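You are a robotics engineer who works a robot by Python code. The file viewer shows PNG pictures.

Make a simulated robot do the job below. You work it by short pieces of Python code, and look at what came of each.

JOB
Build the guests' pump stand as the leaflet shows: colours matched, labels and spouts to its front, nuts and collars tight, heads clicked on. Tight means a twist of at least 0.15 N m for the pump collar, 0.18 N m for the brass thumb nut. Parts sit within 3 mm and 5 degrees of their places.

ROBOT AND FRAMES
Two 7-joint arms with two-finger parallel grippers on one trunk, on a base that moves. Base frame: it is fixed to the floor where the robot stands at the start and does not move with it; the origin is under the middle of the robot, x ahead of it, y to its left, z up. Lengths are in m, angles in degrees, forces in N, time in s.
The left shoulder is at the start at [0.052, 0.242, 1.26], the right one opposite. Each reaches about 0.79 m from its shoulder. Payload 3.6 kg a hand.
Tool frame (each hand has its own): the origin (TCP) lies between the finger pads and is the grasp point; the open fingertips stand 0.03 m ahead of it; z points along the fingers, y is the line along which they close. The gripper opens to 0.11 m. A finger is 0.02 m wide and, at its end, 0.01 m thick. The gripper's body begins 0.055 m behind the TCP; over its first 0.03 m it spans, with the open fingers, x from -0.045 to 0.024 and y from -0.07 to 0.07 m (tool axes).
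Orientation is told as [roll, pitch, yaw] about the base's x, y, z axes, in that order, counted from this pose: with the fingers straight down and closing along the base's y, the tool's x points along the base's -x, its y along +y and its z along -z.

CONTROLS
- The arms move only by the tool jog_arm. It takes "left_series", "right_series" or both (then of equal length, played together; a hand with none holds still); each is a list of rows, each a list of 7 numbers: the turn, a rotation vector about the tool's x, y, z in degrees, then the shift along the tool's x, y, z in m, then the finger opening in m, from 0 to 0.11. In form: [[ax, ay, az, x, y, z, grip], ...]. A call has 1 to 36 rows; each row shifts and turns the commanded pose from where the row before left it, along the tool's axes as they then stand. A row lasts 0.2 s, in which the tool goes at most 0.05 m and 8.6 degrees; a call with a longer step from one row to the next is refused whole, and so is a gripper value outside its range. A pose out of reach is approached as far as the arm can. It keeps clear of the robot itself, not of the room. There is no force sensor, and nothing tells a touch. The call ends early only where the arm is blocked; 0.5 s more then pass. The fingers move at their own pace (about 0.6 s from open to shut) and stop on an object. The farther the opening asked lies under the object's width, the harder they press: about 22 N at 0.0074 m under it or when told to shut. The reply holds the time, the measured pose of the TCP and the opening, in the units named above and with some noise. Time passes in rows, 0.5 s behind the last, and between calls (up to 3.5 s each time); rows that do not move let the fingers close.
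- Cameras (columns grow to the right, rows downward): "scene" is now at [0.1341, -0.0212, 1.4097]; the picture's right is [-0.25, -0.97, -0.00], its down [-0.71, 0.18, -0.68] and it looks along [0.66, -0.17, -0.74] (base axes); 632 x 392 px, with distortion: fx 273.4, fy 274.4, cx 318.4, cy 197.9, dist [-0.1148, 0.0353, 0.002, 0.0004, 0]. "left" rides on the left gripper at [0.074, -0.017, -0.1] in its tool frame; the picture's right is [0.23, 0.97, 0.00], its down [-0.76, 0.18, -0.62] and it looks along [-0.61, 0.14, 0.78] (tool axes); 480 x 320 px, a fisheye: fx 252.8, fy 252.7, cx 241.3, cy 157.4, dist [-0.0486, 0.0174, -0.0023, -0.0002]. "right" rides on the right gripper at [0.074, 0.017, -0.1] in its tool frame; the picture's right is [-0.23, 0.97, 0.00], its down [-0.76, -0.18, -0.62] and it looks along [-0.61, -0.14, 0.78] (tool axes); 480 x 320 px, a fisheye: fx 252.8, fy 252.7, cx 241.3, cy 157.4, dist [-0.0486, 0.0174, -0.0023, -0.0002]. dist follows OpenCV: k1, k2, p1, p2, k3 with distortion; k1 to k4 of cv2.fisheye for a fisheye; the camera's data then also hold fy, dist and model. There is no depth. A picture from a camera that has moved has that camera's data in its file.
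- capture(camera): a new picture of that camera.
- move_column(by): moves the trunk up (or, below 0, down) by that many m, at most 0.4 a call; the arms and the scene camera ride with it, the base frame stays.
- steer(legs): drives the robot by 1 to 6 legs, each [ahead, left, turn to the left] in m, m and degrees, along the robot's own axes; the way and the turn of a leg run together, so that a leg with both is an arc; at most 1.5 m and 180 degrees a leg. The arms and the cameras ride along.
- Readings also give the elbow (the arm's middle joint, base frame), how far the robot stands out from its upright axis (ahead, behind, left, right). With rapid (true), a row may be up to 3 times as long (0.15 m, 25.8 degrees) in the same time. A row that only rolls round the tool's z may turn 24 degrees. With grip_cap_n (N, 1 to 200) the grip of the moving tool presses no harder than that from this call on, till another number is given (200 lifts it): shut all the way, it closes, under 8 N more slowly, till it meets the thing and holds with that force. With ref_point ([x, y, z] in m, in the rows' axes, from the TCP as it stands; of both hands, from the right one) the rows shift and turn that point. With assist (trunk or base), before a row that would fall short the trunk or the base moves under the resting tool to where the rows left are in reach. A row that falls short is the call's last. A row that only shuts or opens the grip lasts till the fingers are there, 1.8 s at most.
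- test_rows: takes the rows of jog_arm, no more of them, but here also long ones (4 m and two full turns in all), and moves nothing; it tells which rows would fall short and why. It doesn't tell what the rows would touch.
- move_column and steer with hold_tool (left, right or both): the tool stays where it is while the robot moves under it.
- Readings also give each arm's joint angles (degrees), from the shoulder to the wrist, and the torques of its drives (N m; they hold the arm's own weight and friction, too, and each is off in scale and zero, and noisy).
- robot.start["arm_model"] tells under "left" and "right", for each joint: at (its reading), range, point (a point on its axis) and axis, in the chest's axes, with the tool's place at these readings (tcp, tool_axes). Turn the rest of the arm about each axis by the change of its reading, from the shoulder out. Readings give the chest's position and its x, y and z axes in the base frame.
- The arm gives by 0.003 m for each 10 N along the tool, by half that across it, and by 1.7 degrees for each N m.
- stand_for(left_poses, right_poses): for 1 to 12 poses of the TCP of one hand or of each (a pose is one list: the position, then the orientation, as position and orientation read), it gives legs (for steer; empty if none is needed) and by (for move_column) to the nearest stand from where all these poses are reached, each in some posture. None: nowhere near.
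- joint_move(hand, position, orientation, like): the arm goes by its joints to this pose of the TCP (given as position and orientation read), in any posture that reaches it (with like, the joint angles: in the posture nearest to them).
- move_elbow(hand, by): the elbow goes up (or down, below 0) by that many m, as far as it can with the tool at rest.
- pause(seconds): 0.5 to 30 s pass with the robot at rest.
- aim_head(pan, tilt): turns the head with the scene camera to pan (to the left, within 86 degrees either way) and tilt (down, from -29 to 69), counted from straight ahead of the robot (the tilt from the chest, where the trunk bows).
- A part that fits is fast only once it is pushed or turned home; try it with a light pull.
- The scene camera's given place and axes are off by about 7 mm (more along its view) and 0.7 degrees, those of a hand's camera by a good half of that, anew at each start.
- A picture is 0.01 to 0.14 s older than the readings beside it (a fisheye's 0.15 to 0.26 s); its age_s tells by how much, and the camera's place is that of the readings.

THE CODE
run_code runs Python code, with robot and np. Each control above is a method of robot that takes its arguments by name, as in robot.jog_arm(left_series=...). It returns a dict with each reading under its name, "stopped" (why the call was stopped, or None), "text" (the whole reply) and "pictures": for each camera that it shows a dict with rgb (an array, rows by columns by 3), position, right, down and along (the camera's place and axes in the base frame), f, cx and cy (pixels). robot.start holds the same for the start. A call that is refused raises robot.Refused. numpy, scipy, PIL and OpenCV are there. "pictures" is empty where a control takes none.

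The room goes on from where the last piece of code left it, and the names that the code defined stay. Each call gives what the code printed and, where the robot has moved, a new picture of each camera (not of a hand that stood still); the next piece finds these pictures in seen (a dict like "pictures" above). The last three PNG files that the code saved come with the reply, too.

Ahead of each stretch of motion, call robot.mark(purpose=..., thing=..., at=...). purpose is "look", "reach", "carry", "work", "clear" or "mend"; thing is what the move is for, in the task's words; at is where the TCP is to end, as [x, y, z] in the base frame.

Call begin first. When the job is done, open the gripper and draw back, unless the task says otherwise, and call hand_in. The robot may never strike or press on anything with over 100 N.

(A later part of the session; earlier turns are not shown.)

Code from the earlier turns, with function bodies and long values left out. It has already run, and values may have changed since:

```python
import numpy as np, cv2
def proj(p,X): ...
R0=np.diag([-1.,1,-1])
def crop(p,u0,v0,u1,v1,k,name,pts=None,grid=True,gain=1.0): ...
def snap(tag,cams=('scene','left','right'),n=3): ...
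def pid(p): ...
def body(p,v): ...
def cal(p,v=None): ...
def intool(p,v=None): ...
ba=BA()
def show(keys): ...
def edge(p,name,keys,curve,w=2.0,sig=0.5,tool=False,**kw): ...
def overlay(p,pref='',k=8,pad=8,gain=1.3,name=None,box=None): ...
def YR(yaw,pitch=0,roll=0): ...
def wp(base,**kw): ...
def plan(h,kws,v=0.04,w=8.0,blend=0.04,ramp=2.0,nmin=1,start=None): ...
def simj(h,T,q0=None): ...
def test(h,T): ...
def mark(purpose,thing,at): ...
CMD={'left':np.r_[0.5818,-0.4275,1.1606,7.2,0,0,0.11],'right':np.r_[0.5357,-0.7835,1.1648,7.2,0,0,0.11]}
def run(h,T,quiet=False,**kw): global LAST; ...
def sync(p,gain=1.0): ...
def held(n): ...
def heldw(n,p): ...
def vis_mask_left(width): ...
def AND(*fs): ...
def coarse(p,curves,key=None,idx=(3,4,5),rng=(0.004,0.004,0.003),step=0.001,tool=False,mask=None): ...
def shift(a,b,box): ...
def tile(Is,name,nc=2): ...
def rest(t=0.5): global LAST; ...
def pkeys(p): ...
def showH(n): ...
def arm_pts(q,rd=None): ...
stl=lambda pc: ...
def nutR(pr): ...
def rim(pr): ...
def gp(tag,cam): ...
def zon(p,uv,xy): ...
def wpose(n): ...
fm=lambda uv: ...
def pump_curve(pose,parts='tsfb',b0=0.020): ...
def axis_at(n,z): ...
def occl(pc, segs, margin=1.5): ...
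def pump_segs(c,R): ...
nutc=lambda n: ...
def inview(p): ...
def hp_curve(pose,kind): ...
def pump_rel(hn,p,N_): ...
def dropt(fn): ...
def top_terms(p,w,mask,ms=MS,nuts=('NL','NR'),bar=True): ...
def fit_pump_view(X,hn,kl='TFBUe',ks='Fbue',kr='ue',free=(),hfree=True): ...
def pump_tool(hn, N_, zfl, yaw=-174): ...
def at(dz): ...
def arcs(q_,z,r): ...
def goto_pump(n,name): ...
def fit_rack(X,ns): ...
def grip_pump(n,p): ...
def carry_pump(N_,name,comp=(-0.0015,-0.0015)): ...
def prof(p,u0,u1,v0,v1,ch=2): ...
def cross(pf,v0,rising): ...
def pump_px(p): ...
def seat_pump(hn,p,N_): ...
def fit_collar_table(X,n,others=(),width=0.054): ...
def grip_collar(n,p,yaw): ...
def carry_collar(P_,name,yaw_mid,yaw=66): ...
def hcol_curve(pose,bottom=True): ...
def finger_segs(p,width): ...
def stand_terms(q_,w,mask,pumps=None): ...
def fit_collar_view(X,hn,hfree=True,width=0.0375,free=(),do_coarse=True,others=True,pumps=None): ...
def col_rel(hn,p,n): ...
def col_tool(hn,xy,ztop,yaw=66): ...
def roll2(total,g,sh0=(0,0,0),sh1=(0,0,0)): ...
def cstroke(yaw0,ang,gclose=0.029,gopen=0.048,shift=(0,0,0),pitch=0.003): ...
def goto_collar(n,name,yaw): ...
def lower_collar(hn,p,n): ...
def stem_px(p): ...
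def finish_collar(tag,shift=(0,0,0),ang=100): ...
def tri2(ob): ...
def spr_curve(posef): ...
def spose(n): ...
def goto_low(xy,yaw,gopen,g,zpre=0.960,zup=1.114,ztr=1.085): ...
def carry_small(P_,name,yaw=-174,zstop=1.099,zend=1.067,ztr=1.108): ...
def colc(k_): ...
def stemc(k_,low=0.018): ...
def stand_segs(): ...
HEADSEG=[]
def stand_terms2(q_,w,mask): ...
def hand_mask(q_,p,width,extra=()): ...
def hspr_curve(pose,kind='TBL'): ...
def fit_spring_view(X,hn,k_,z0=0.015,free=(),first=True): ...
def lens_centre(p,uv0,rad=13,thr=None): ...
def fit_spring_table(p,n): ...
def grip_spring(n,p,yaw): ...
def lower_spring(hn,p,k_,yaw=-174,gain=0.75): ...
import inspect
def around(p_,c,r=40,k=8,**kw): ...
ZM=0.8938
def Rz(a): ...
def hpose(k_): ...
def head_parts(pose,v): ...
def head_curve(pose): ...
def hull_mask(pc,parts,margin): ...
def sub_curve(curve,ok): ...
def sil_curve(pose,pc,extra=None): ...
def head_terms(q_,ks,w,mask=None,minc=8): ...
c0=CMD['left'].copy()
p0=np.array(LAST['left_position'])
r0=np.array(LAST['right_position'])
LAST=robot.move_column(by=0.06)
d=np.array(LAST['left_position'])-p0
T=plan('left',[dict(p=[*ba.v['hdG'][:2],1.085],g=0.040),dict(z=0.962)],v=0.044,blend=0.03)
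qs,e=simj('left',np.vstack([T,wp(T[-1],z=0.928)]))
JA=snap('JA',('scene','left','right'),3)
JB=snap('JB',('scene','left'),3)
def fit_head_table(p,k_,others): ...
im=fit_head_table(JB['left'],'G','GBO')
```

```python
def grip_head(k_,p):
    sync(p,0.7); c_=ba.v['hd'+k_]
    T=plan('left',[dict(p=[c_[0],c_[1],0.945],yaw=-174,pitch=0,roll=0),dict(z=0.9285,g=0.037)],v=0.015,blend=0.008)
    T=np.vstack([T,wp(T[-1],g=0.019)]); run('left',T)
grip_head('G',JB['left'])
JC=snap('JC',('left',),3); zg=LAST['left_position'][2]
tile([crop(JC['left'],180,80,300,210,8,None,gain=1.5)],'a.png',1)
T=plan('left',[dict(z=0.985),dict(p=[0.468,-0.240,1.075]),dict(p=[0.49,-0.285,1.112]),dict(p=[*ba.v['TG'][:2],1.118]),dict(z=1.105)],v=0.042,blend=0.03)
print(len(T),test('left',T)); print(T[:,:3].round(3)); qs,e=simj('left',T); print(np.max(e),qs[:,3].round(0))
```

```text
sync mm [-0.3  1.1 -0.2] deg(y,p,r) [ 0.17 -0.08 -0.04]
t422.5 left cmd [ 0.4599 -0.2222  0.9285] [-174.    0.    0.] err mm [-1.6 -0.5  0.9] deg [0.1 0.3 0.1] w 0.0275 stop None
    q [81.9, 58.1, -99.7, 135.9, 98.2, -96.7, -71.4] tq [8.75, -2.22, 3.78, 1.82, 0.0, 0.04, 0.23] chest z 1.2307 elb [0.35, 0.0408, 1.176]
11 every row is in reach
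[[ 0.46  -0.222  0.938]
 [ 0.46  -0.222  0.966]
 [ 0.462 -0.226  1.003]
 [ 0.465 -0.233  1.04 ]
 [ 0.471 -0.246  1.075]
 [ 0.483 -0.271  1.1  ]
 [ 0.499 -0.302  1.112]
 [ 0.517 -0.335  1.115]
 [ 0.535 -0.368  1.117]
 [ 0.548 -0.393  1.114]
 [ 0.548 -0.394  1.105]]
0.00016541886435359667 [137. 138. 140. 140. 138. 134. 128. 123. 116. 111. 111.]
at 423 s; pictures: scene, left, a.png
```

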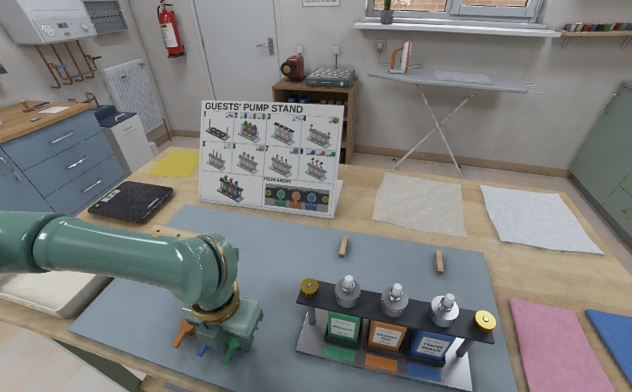

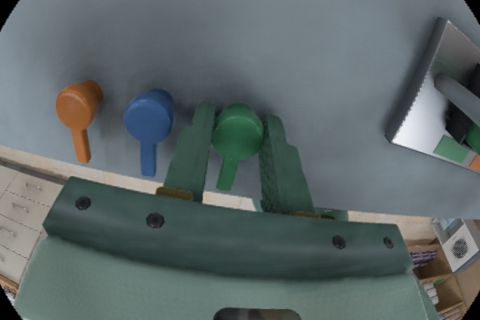

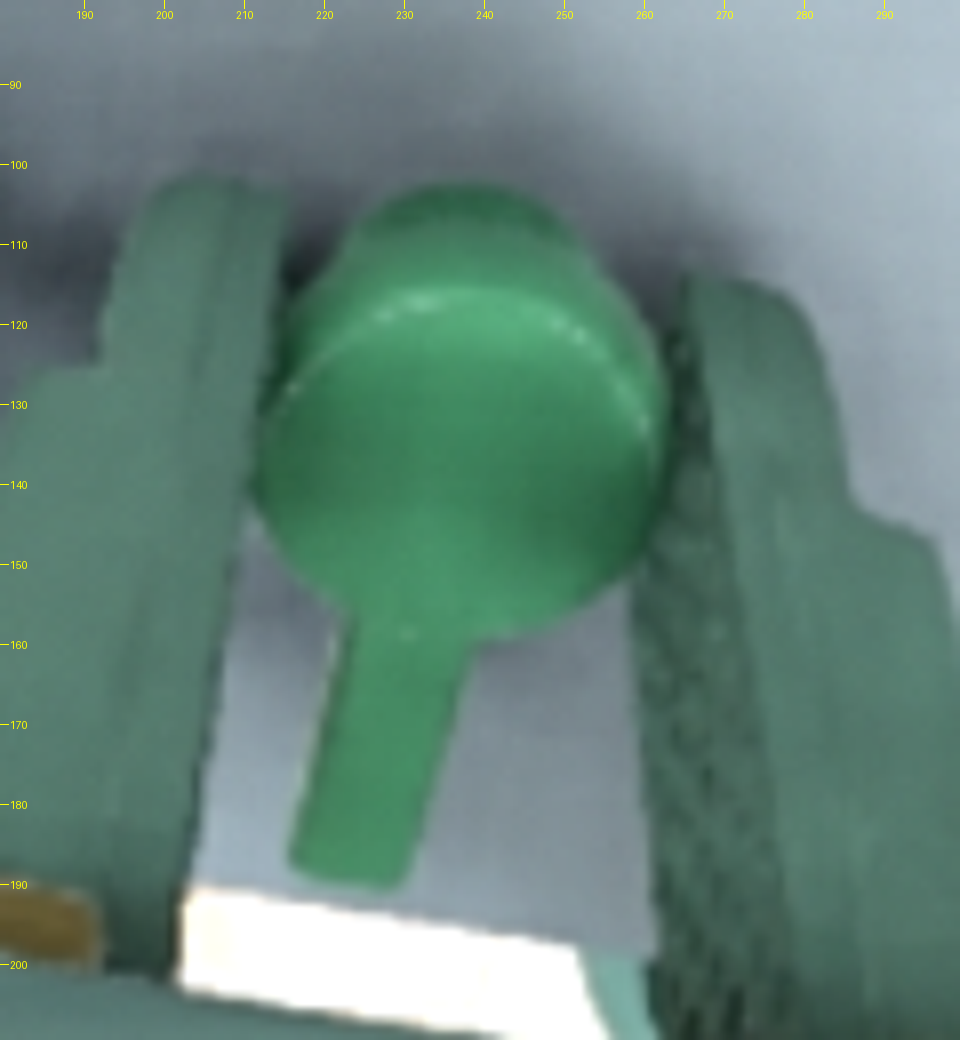

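```python
mark('carry','green head',[*ba.v['TG'][:2],1.087]); run('left',T); rest()
JD=snap('JD',('scene','left'),3)
print(R0)
def fit_head_view(X,hn,k_,z0,first=True,zsig=0.001):
    p=X['left']; ps=X['scene']; pkeys(p); pkeys(ps); wd=p['rd']['left_gripper_width']
    if first:
        ba.add(hn,[0,0,0,0,0,z0],np.r_[np.radians([0.5,1.0,3.0]),0.002,0.0005,zsig],reset=True)
    return p,ps,wd
p=JD['left']; ba.add('H/hG',[0,0,0,0,0,zg-ZM-ba.v['hdim'][0]],np.r_[np.radians([0.5,1.0,3.0]),0.002,0.0005,0.001],reset=True); pkeys(p); pkeys(JD['scene'])
print(heldw('H/hG',p)(ba.v))
pts=lambda pc,pose:(lambda uv:uv[hull_mask(pc,head_parts(pose,ba.v),0.3)(uv)])(proj(pc,head_curve(pose)(ba.v,pc['position'])[0]))
ps=JD['scene']; u=proj(cal(ps),ba.v['TG'])[0]
tile([crop(p,190,60,290,200,8,None,gain=1.2,pts=pts(intool(p),held('H/hG'))),crop(ps,int(u[0])-28,int(u[1])-40,int(u[0])+28,int(u[1])+28,16,None,gain=1.3,pts=pts(cal(ps),heldw('H/hG',p)))],'a.png',2)
```

```text
t425.2 left cmd [ 0.5483 -0.3938  1.105 ] [-174.    0.    0.] err mm [-0.8 -1.7  0.9] deg [0.1 0.3 0.1] w 0.0275 stop None
    q [109.7, 20.4, -91.9, 111.1, 137.0, -107.0, -56.7] tq [13.35, -2.01, 5.14, -1.95, -0.02, 0.07, 0.26] chest z 1.2308 elb [0.486, -0.1125, 1.3005]
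t425.7 left cmd [ 0.5483 -0.3938  1.105 ] [-174.    0.    0.] err mm [-0.6 -1.7  0.8] deg [0.1 0.3 0.1] w 0.0275 stop None
    q [109.7, 20.5, -91.9, 111.1, 137.0, -107.0, -56.7] tq [13.37, -1.78, 4.85, -1.4, 0.08, 0.01, 0.26] chest z 1.2307 elb [0.486, -0.1125, 1.3005]
[[-1.  0.  0.]
 [ 0.  1.  0.]
 [ 0.  0. -1.]]
(array([ 0.5471, -0.3953,  1.0931]), array([[-0.9943,  0.1069,  0.0048],
       [-0.1069, -0.9943, -0.0019],
       [ 0.0046, -0.0024,  1.    ]]))
at 426 s; pictures: scene, left, a.png
```

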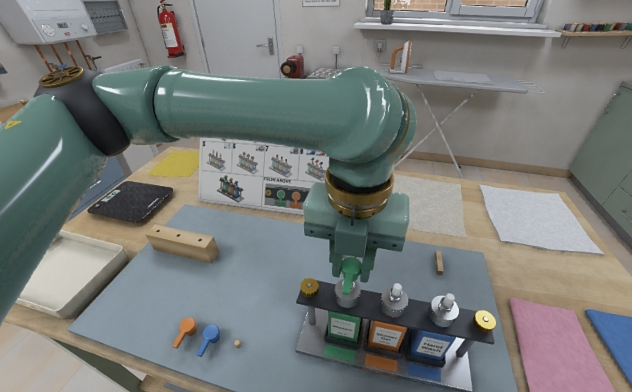

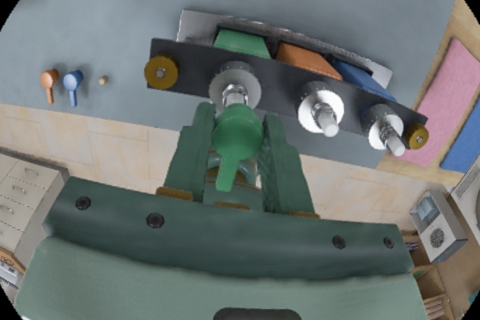

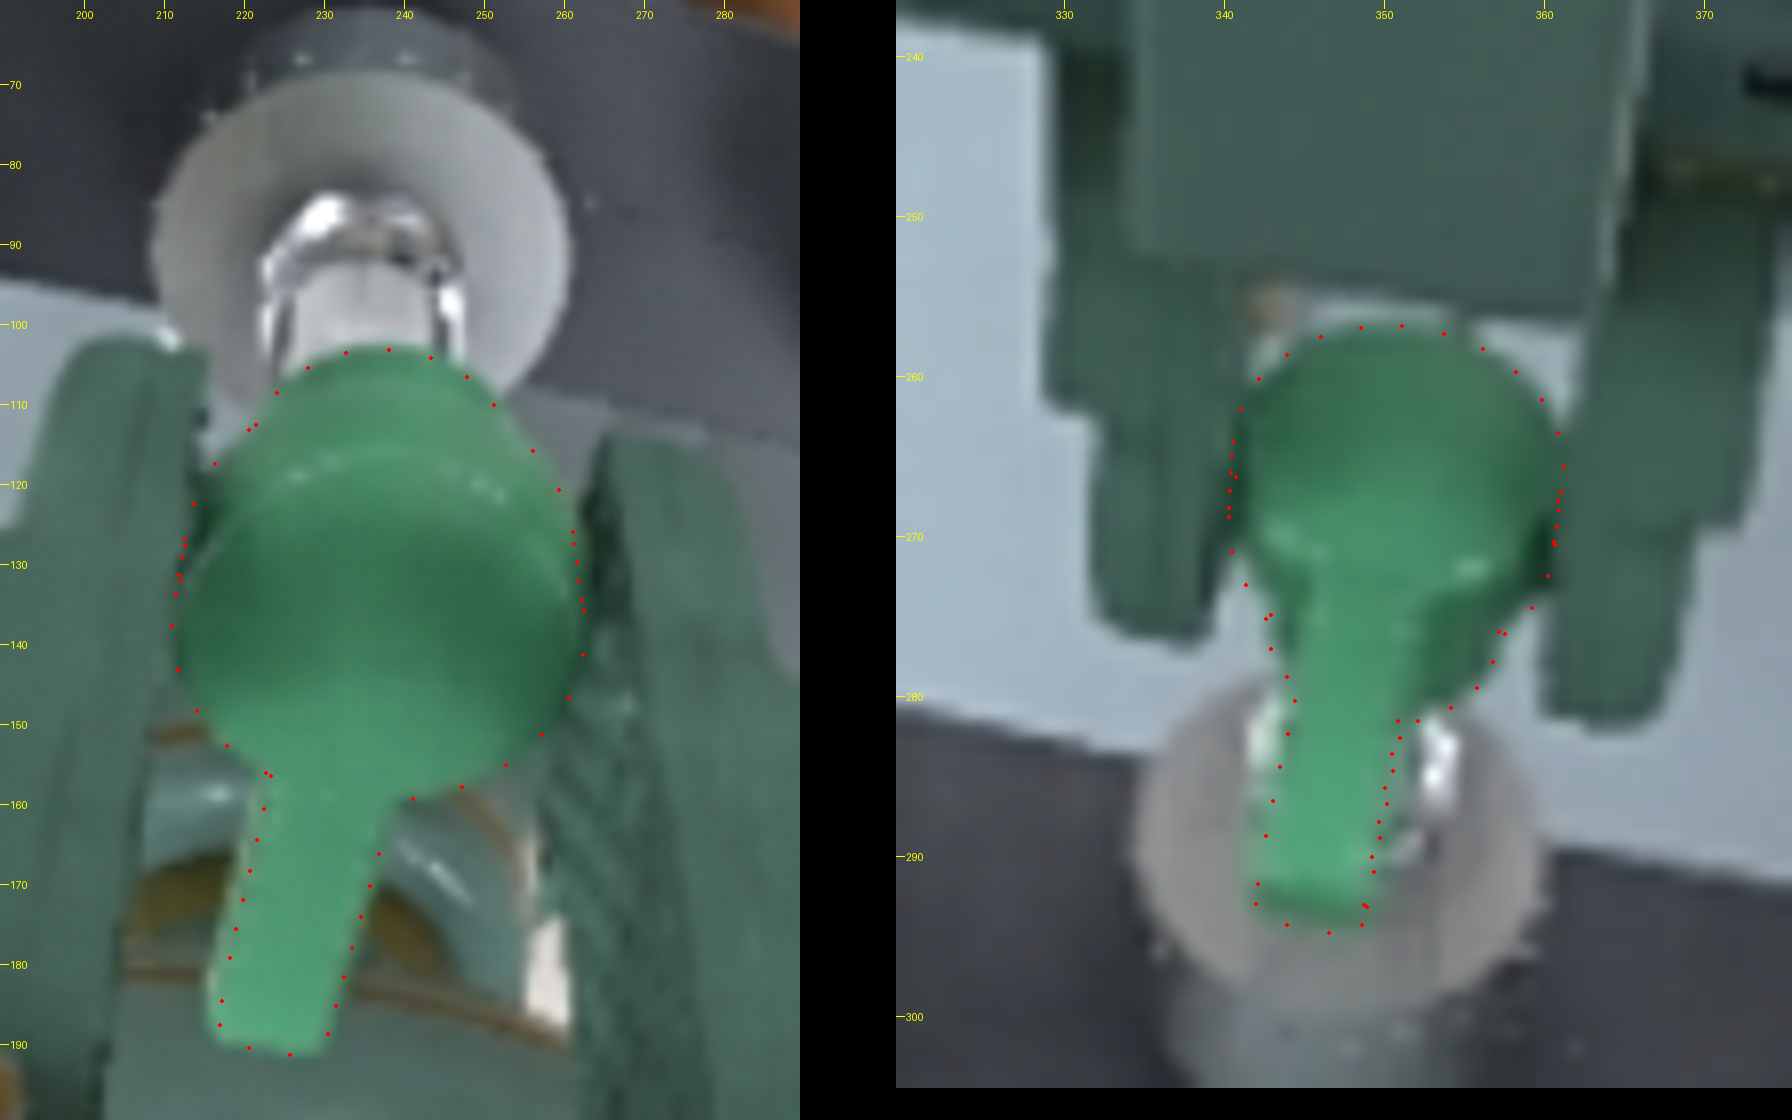

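```python
def fit_head_view(X,hn,k_,z0=None,zsig=0.001,pic=True,free=(),ws=(2.0,1.4,1.1)):
    p=X['left']; ps=X['scene']; pkeys(p); pkeys(ps); wd=p['rd']['left_gripper_width']
    if z0 is not None: ba.add(hn,[0,0,0,0,0,z0],np.r_[np.radians([0.5,1.0,3.0]),0.002,0.0005,zsig],reset=True)
    def hsegs():
        c,R=heldw(hn,p)(ba.v); return [(c-R[:,2]*0.003,c-R[:,2]*0.008,0.0148),(c-R[:,2]*0.008,c-R[:,2]*0.021,0.0105),(c+R@[0.01,0,-0.004],c+R@[0.040,0,-0.004],0.006)]
    coarse(p,[nutc('NL'),nutc('NR'),colc('G'),colc('O'),colc('B')],rng=(0.003,0.003,0.002),mask=AND(hand_mask(p,p,wd,hsegs()),occl(cal(p),list(HEADSEG))))
    fr=['n/'+pid(p),'n/'+pid(ps),hn]+list(free)
    for w in ws:
        for q_ in(p,ps): stand_terms2(q_,min(w,1.5),hand_mask(q_,p,wd,hsegs()))
        cv_,n=sil_curve(held(hn),intool(p),vis_mask_left(wd)); edge(p,'hh',[hn,'hdim'],cv_,w,tool=True,minc=8)
        cv_,n=sil_curve(heldw(hn,p),cal(ps),occl(cal(ps),finger_segs(p,wd),0.2)); edge(ps,'hh',[hn,'hdim']+pkeys(p),cv_,w,minc=8)
        ba.solve(3,free=fr)
    show([k for k in fr if k!=hn]); showH(hn)
    c,R=heldw(hn,p)(ba.v); b=c-R[:,2]*ba.v['hdim'][0]
    print('head bottom - stem top mm',((b-ba.v['T'+k_])*1000).round(2),'top z',c[2].round(4),'tilt',np.degrees(R[:2,2]).round(2),'yaw',(np.degrees(np.arctan2(R[1,0],R[0,0]))%360).round(2))
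    u=proj(cal(ps),ba.v['T'+k_])[0]
    if pic: tile([overlay(p,'',8,box=(190,60,290,200),gain=1.2),overlay(ps,'',16,box=(int(u[0])-28,int(u[1])-40,int(u[0])+28,int(u[1])+28),gain=1.3)],'a.png',2)
fit_head_view(JD,'H/hG','G',z0=zg-ZM-ba.v['hdim'][0])
c=np.r_[ba.v['hdG'][:2],0.9]
tile([around(JD['left'],c,14,24,gain=1.1),around(JD['scene'],c,14,24,gain=1.1)],'b.png',2)
```

```text
coarse n/JD:left [ 1. -1.  0.]
n/JD:left [-0.025  -0.1043  0.0496] [ 0.5613 -0.6665  0.1335] +- [0.05 0.08 0.04] [0.1 0.1 0.2]
n/JD:scene [-0.0508  0.0259  0.0017] [ 0.4312 -0.2835  0.7812] +- [0.05 0.05 0.05] [0.4 0.4 0.3]
H/hG deg [-0.32  0.11 -0.64] mm [ 0.49  0.12 11.53]
head bottom - stem top mm [-0.2  -2.09  7.84] top z 1.0938 tilt [ 0.09 -0.41] yaw 185.55
at 426 s; pictures: a.png, b.png
```

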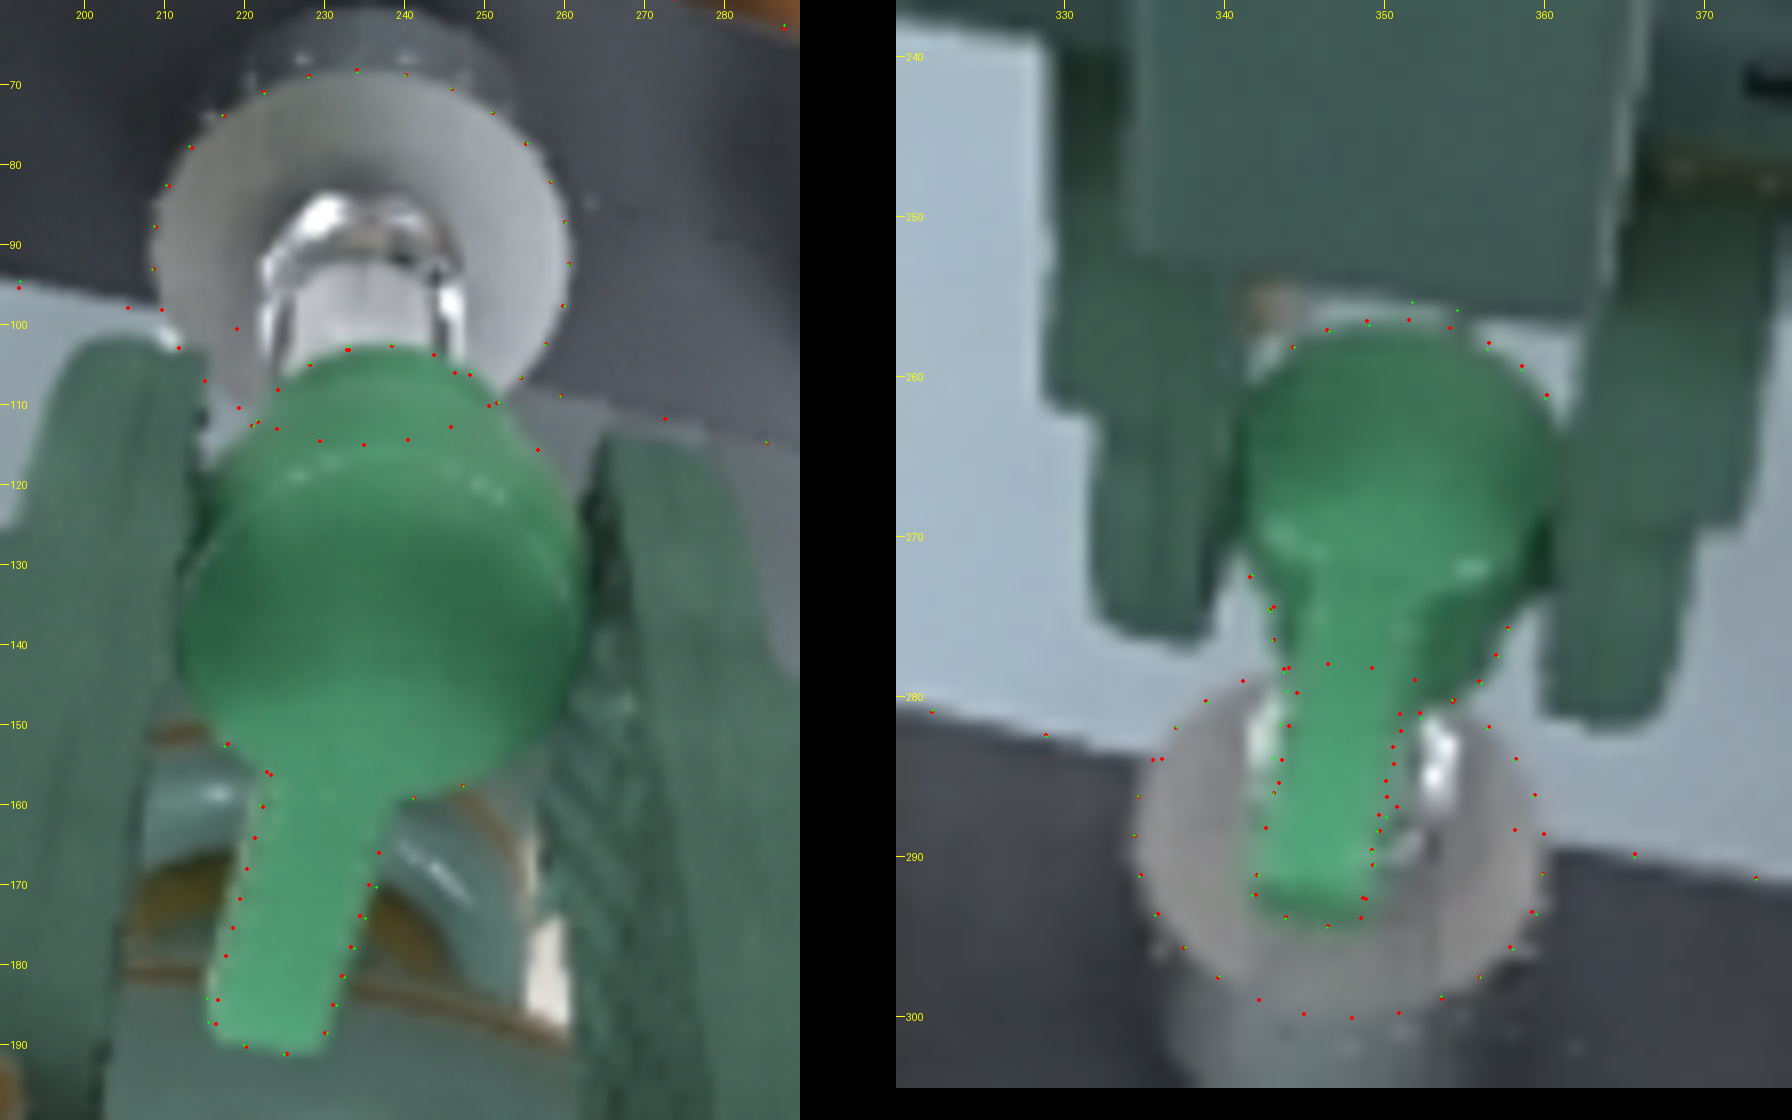

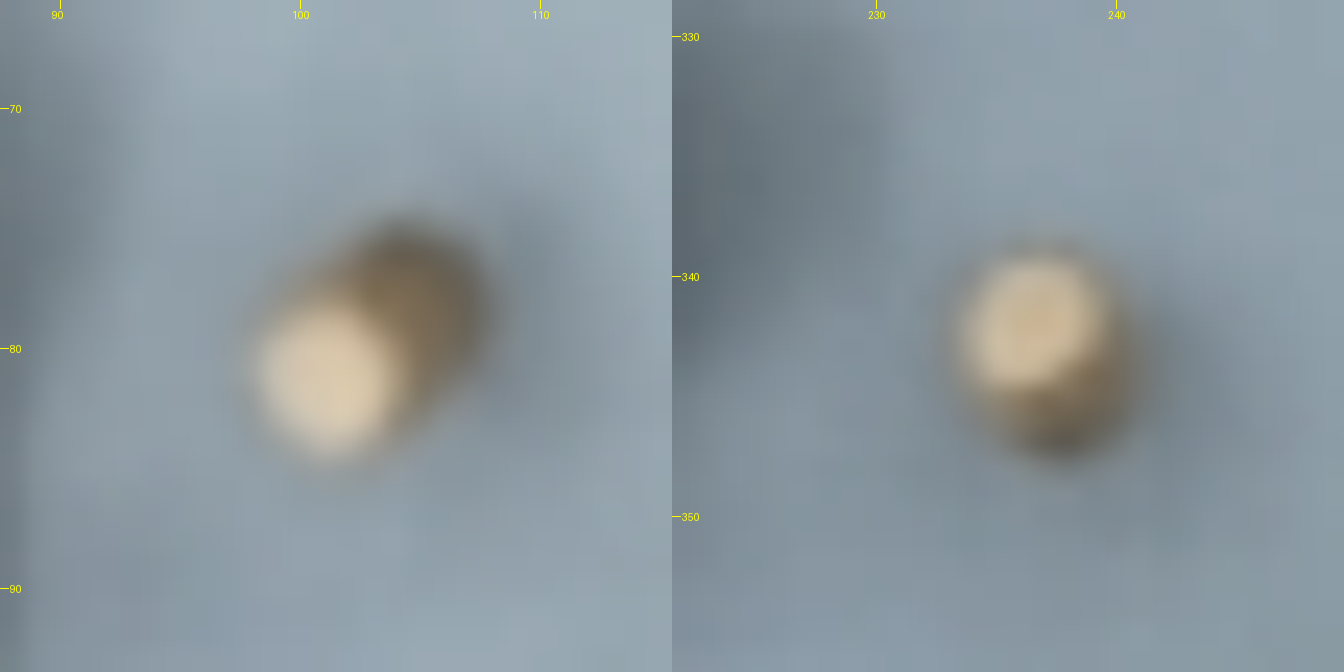

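```python
def head_at(hn,k_,zb,g=None):
    o=ba.v[hn]; yaw=-174-np.degrees(o[2])
    ch,Rh=held(hn)(ba.v); bt=ch-Rh[:,2]*ba.v['hdim'][0]
    return np.r_[np.r_[ba.v['T'+k_][:2],zb]-YR(yaw,0,0)@bt,yaw,0,0,CMD['left'][6] if g is None else g]
sync(JD['left'],0.75)
T=np.array([head_at('H/hG','G',z) for z in(1.067,1.0648,1.0625,1.060,1.0575)]); print(T.round(4))
run('left',T); rest()
JE=snap('JE',('scene','left'),3); ba.add('H/hG2',ba.v['H/hG'].copy(),np.r_[np.radians([0.5,1.0,3.0]),0.001,0.0003,0.001],reset=True)
fit_head_view(JE,'H/hG2','G')
```

```text
sync mm [-0.6 -2.2  0.3] deg(y,p,r) [ 0.19 -0.16 -0.1 ]
[[   0.5478   -0.3939    1.1021 -173.3607    0.        0.        0.019 ]
 [   0.5478   -0.3939    1.0999 -173.3607    0.        0.        0.019 ]
 [   0.5478   -0.3939    1.0976 -173.3607    0.        0.        0.019 ]
 [   0.5478   -0.3939    1.0951 -173.3607    0.        0.        0.019 ]
 [   0.5478   -0.3939    1.0926 -173.3607    0.        0.        0.019 ]]
t427.0 left cmd [ 0.5478 -0.3939  1.0926] [-173.4    0.     0. ] err mm [-0.6  0.6  1.6] deg [-0.2 -0.1 -0.2] w 0.0275 stop None
    q [108.1, 21.1, -92.3, 112.0, 134.4, -106.1, -56.6] tq [12.71, -1.72, 4.04, -1.2, 0.07, -0.29, 0.23] chest z 1.2308 elb [0.4853, -0.1081, 1.2889]
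t427.5 left cmd [ 0.5478 -0.3939  1.0926] [-173.4    0.     0. ] err mm [-0.6  0.7  1.6] deg [-0.3 -0.  -0.2] w 0.0275 stop None
    q [108.0, 21.2, -92.3, 112.0, 134.5, -106.1, -56.7] tq [12.77, -1.97, 3.69, -1.24, -0.02, -0.39, 0.28] chest z 1.2308 elb [0.4853, -0.1081, 1.2889]
coarse n/JE:left [ 1. -1.  0.]
n/JE:left [ 0.0408 -0.1045  0.0647] [ 1.1611 -0.8019  0.1568] +- [0.05 0.08 0.04] [0.1 0.1 0.1]
n/JE:scene [-0.0716 -0.0051 -0.0145] [ 0.0903 -0.0495  0.8536] +- [0.05 0.05 0.05] [0.4 0.4 0.3]
H/hG2 deg [-0.37 -0.21 -1.78] mm [ 0.6   0.07 11.71]
head bottom - stem top mm [ 0.39  0.36 -3.89] top z 1.082 tilt [ 0.14 -0.18] yaw 184.74
at 428 s; pictures: scene, left, a.png
```

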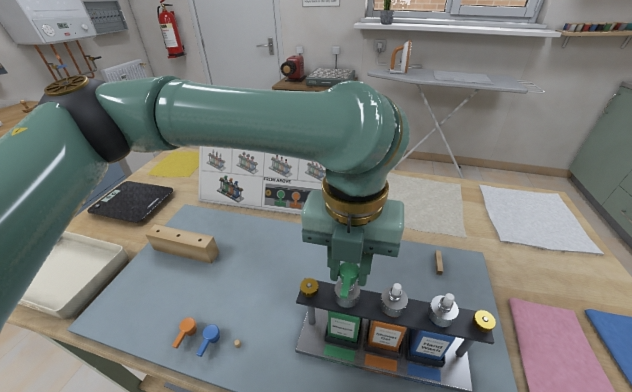

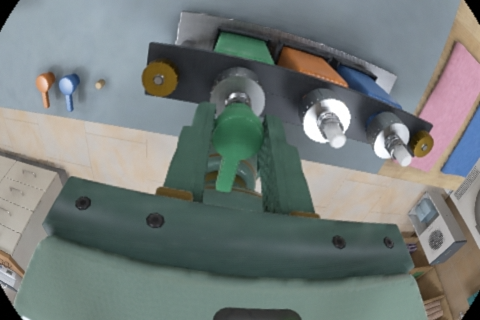

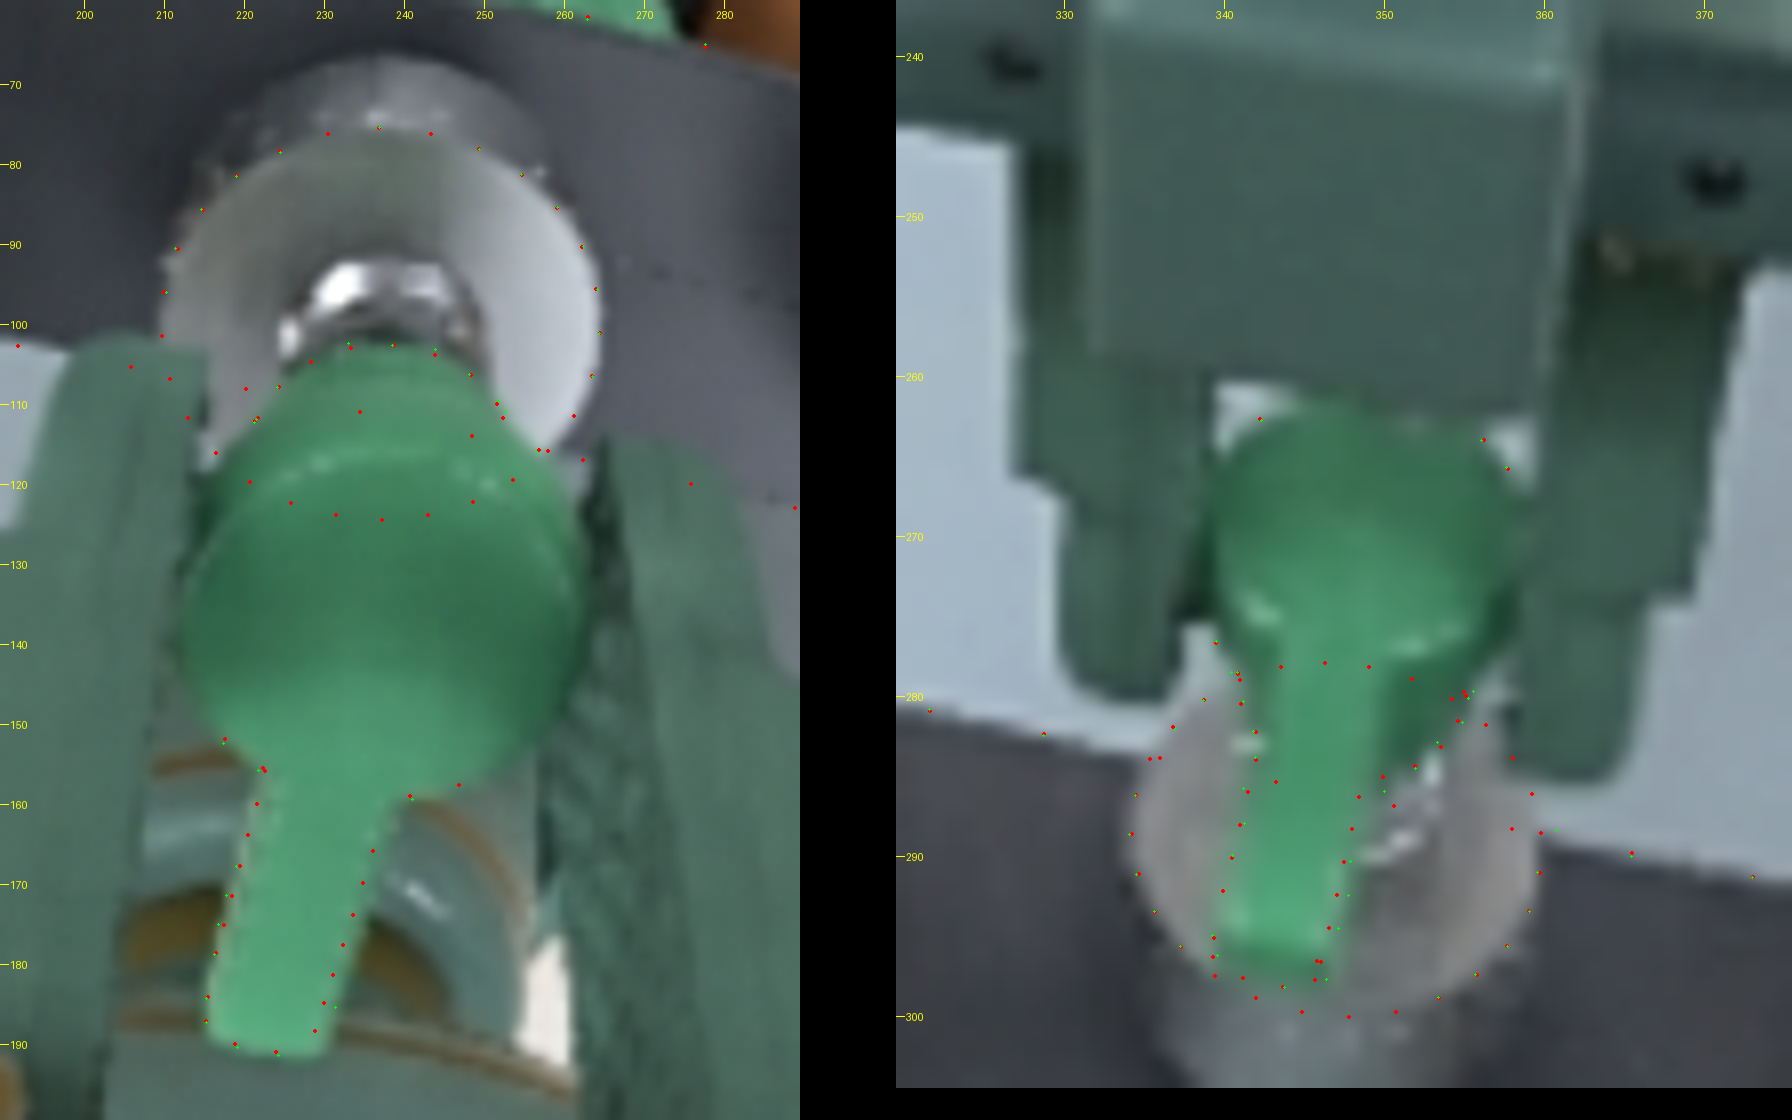

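```python
mark('work','green head',head_at('H/hG','G',1.050)[:3].tolist())
T=np.array([head_at('H/hG','G',z) for z in(1.0545,1.0515,1.049,1.047,1.045)])
run('left',T); rest()
JF=snap('JF',('scene','left'),3); ba.add('H/hG3',ba.v['H/hG'].copy(),np.r_[np.radians([0.5,1.0,1.0]),0.001,0.0003,0.002],reset=True)
fit_head_view(JF,'H/hG3','G')
print(shift(JD['left']['rgb'],JF['left']['rgb'],(215,112,260,192)) if True else '')
```

```text
t428.7 left cmd [ 0.5478 -0.3939  1.0801] [-173.4    0.     0. ] err mm [-1.5  0.3  5.6] deg [-0.4 -0.3 -0.2] w 0.0275 stop None
    q [106.9, 21.2, -92.6, 112.3, 132.7, -105.5, -56.7] tq [7.81, -2.92, -0.16, -0.55, 0.02, -0.1, 0.27] chest z 1.2319 elb [0.4836, -0.1087, 1.2798]
t429.2 left cmd [ 0.5478 -0.3939  1.0801] [-173.4    0.     0. ] err mm [-1.5  0.3  5.5] deg [-0.4 -0.3 -0.2] w 0.0275 stop None
    q [106.9, 21.2, -92.6, 112.3, 132.8, -105.5, -56.7] tq [8.45, -2.81, 0.46, -0.65, 0.05, -0.18, 0.28] chest z 1.2318 elb [0.4836, -0.1087, 1.2798]
coarse n/JF:left [ 1. -1.  0.]
n/JF:left [ 0.1023 -0.1032  0.1116] [ 0.6016 -1.2431  0.022 ] +- [0.05 0.08 0.04] [0.1 0.1 0.1]
n/JF:scene [-0.074   0.0085 -0.0394] [ 0.2599 -0.0521  0.7877] +- [0.05 0.06 0.05] [0.4 0.4 0.3]
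H/hG3 deg [-0.45 -0.15 -1.36] mm [ 0.64  0.09 11.47]
head bottom - stem top mm [  0.3    0.16 -11.86] top z 1.0741 tilt [-0.19 -0.25] yaw 185.22
[-0.84  4.09]
at 429 s; pictures: scene, left, a.png
```

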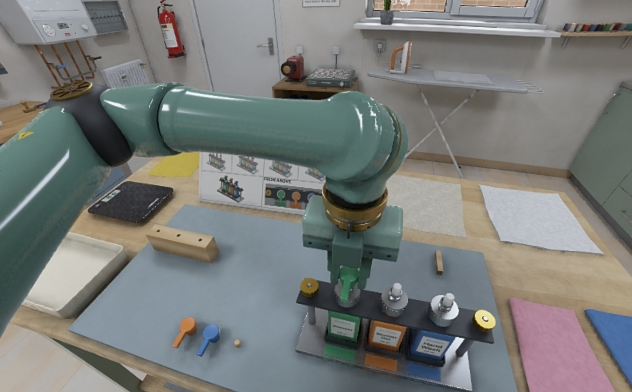

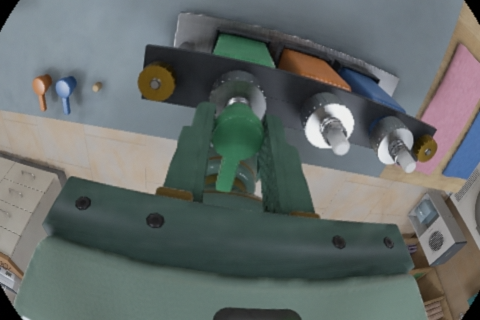

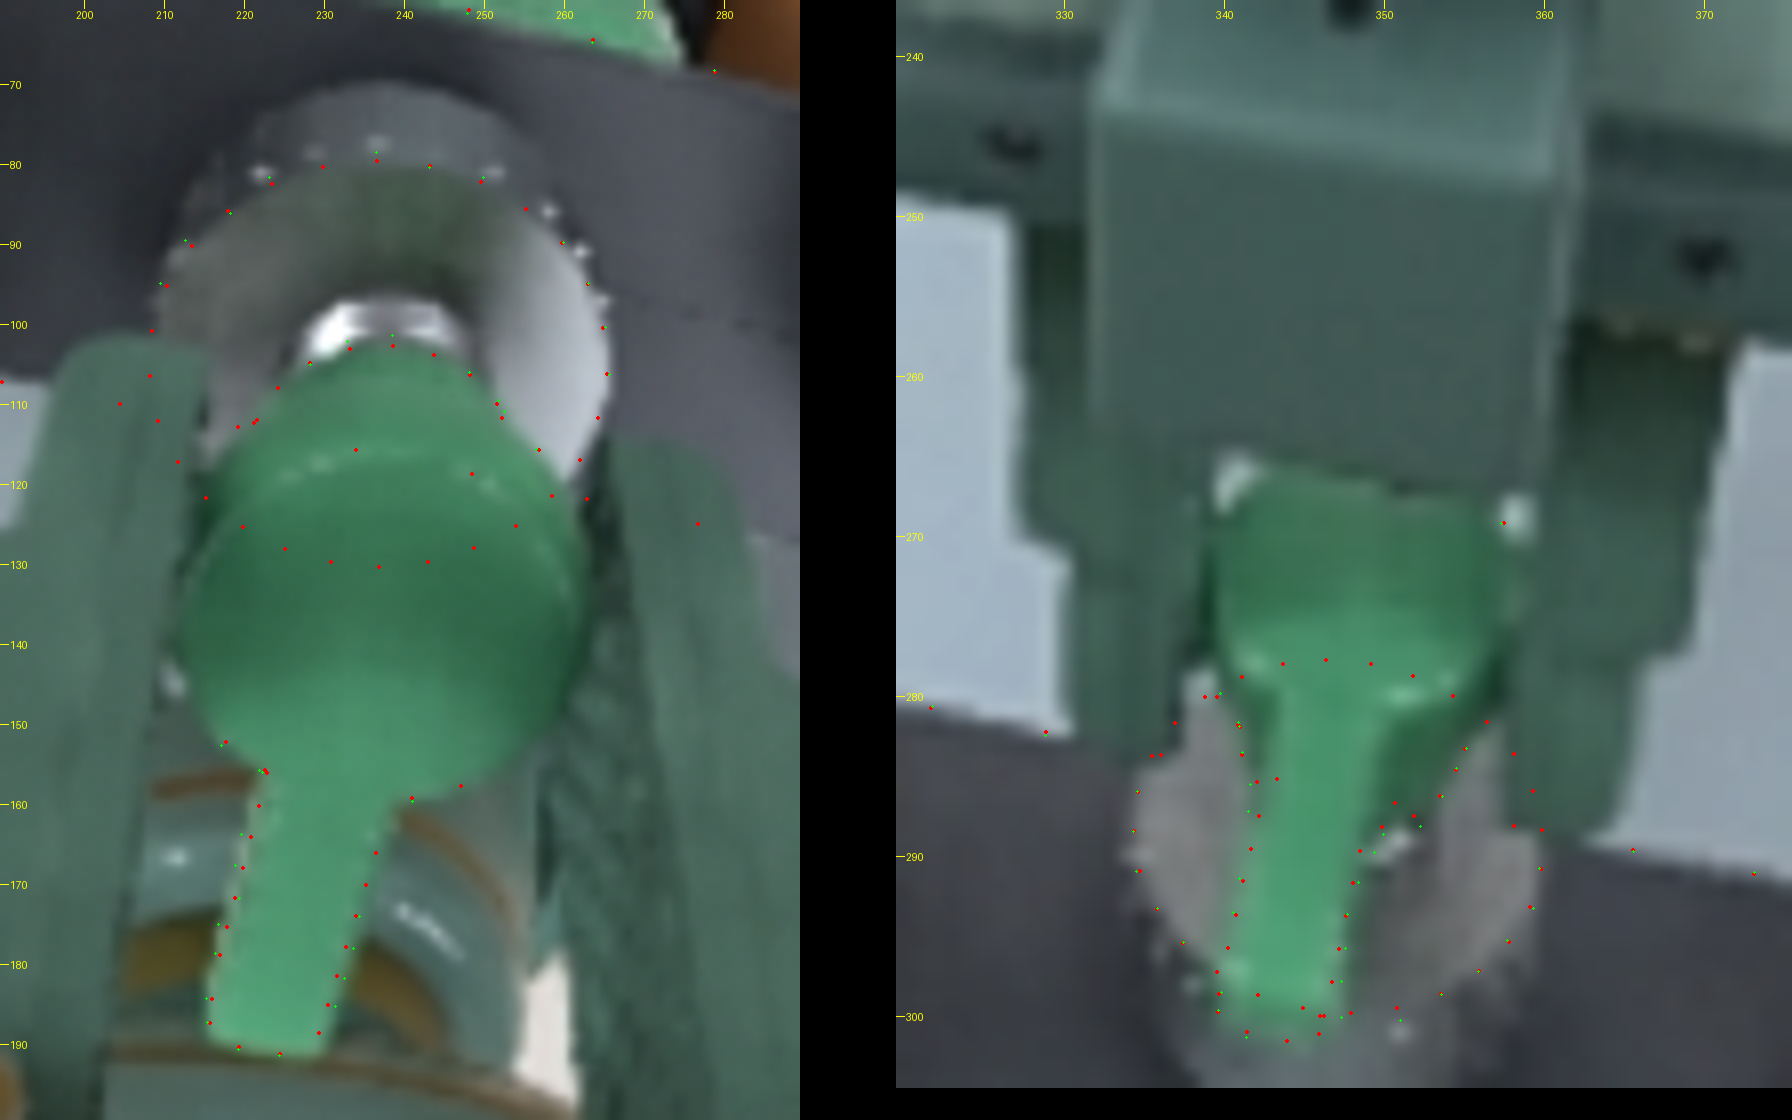

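```python
T=np.array([head_at('H/hG','G',z) for z in(1.0433,1.0415)])
run('left',T)
JG=snap('JG',('scene','left'),3); ba.add('H/hG4',ba.v['H/hG'].copy(),np.r_[np.radians([0.5,1.0,1.0]),0.001,0.0003,0.002],reset=True)
fit_head_view(JG,'H/hG4','G')
```

```text
t429.8 left cmd [ 0.5478 -0.3939  1.0766] [-173.4    0.     0. ] err mm [-1.6  0.3  8.9] deg [-0.4 -0.4 -0.2] w 0.0275 stop None
    q [106.9, 21.2, -92.6, 112.3, 132.6, -105.5, -56.6] tq [5.79, -3.31, -1.48, -0.26, -0.05, 0.01, 0.26] chest z 1.2319 elb [0.4836, -0.1087, 1.2798]
coarse n/JG:left [ 1. -1.  0.]
n/JG:left [ 0.0957 -0.0862  0.1134] [ 0.6271 -1.222   0.1003] +- [0.05 0.08 0.04] [0.1 0.1 0.1]
n/JG:scene [-0.0607  0.0027 -0.0441] [ 0.1529 -0.041   0.9604] +- [0.05 0.06 0.05] [0.4 0.4 0.3]
H/hG4 deg [-0.63 -0.08 -1.32] mm [ 1.01  0.12 10.95]
head bottom - stem top mm [  0.69   0.26 -11.42] top z 1.0745 tilt [-0.32 -0.43] yaw 185.27
at 430 s; pictures: scene, a.png
```

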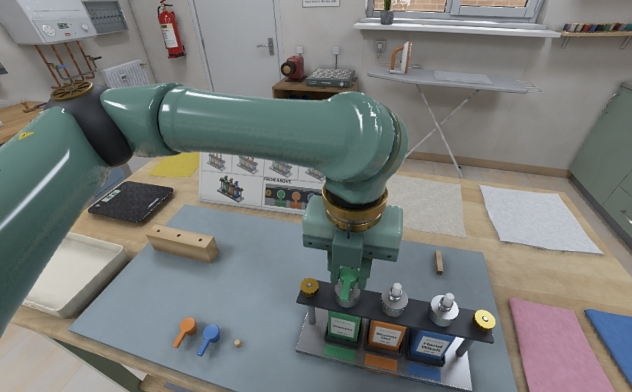

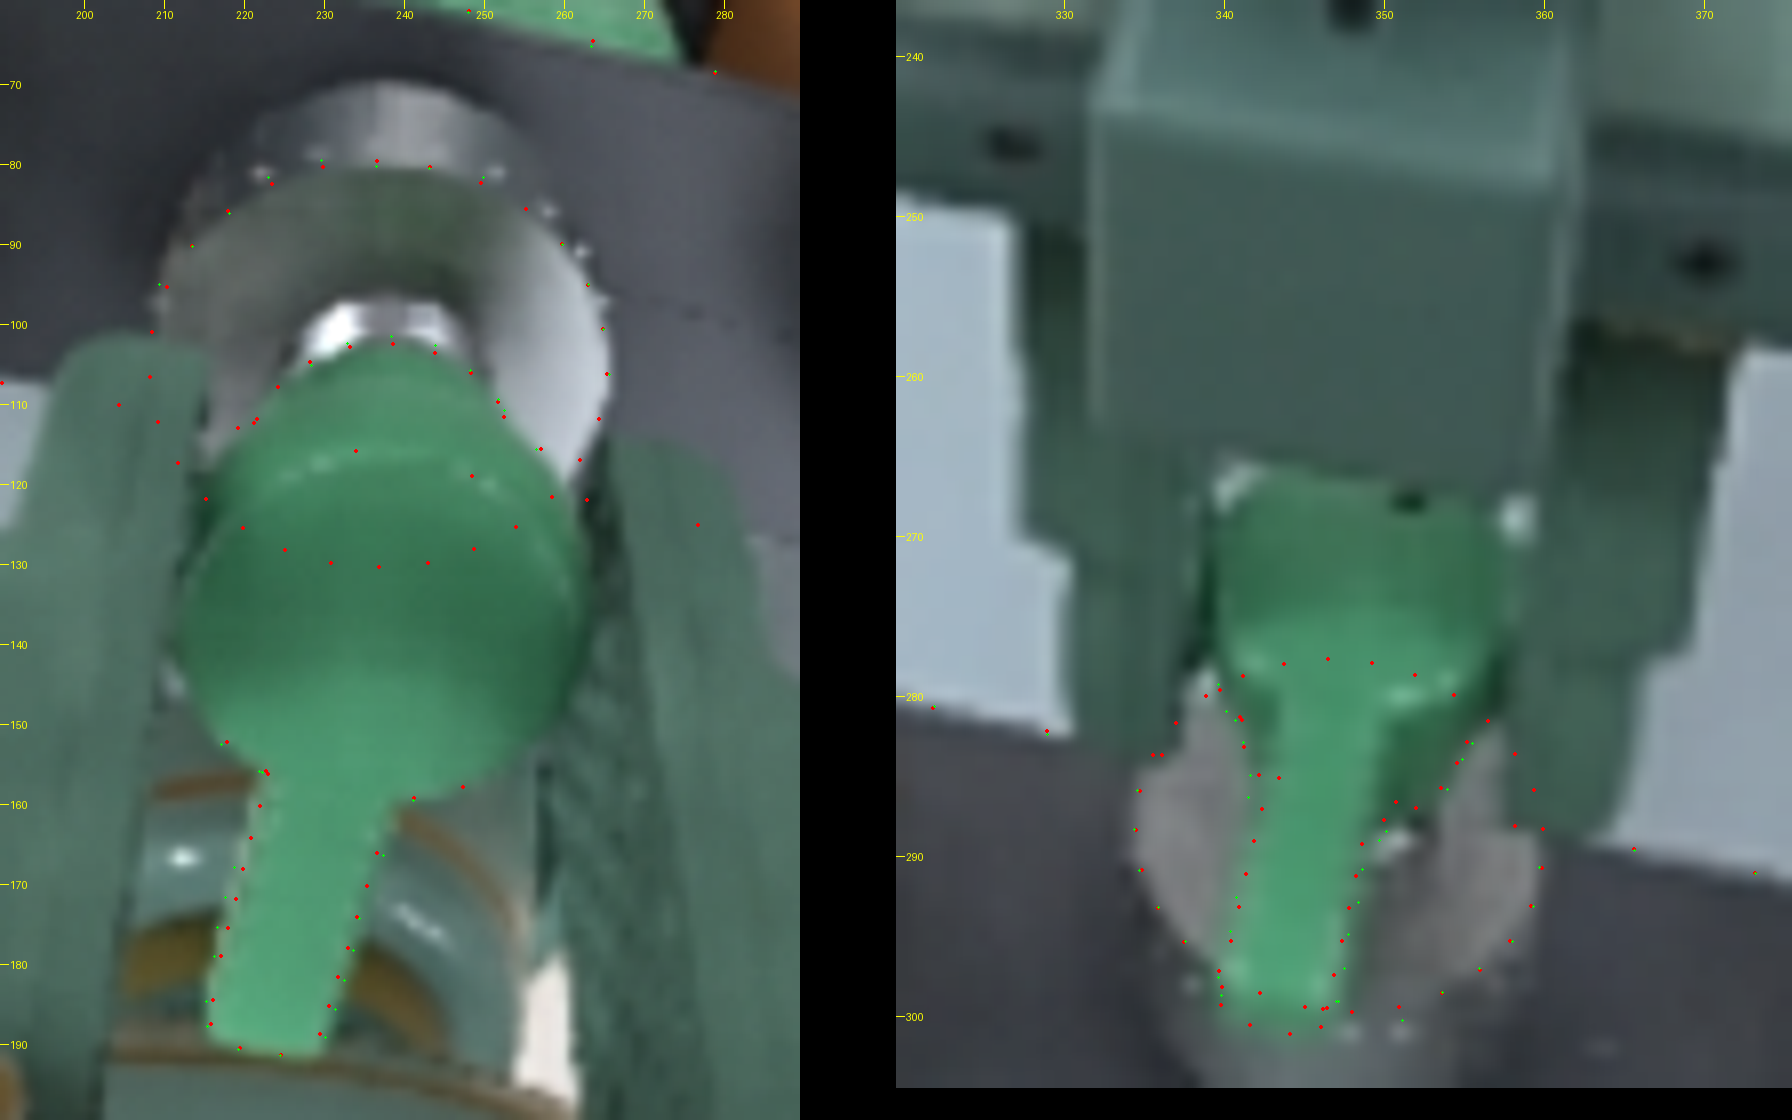

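```python
zs=LAST['left_position'][2]; c=CMD['left'].copy()
T=np.array([wp(c,z=z) for z in(zs-0.005,zs-0.001,zs+0.0012,zs+0.0026)])
run('left',T); rest()
JH=snap('JH',('scene','left'),3); ba.add('H/hG5',ba.v['H/hG'].copy(),np.r_[np.radians([0.5,1.0,1.0]),0.001,0.0003,0.002],reset=True)
fit_head_view(JH,'H/hG5','G')
print(zs,LAST['left_position'], shift(JF['left']['rgb'],JH['left']['rgb'],(130,55,190,110)), shift(JF['left']['rgb'],JH['left']['rgb'],(300,85,420,175)), shift(JE['left']['rgb'],JF['left']['rgb'],(130,55,190,110)))
```

```text
t430.8 left cmd [ 0.5478 -0.3939  1.0881] [-173.4    0.     0. ] err mm [-1.4  0.3 -2.2] deg [-0.1 -0.  -0.2] w 0.0275 stop None
    q [107.1, 21.2, -92.7, 112.3, 133.2, -105.6, -56.7] tq [16.07, -1.47, 6.28, -1.89, 0.09, -0.56, 0.28] chest z 1.232 elb [0.4868, -0.1075, 1.2828]
t431.3 left cmd [ 0.5478 -0.3939  1.0881] [-173.4    0.     0. ] err mm [-1.4  0.3 -2.2] deg [-0.1 -0.  -0.2] w 0.0275 stop None
    q [107.1, 21.2, -92.7, 112.2, 133.2, -105.6, -56.7] tq [15.44, -1.39, 6.05, -1.74, -0.05, -0.54, 0.26] chest z 1.2321 elb [0.4868, -0.1075, 1.2828]
coarse n/JH:left [ 1. -1. -1.]
n/JH:left [ 0.0601 -0.1042  0.0649] [ 1.3134 -0.8518 -0.4159] +- [0.05 0.08 0.04] [0.1 0.1 0.1]
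n/JH:scene [-0.0808  0.0077 -0.0262] [0.0912 0.0626 1.0293] +- [0.05 0.05 0.05] [0.4 0.4 0.3]
H/hG5 deg [-0.68 -0.11 -1.48] mm [ 0.58 -0.04 11.74]
head bottom - stem top mm [  0.3    0.43 -11.78] top z 1.0742 tilt [ 0.14 -0.63] yaw 185.04
1.0855 [0.5464, -0.3936, 1.0859] [ 0.41 -0.46] [ 0.18 -0.18] [-3.5   3.99]
at 431 s; pictures: scene, a.png
```

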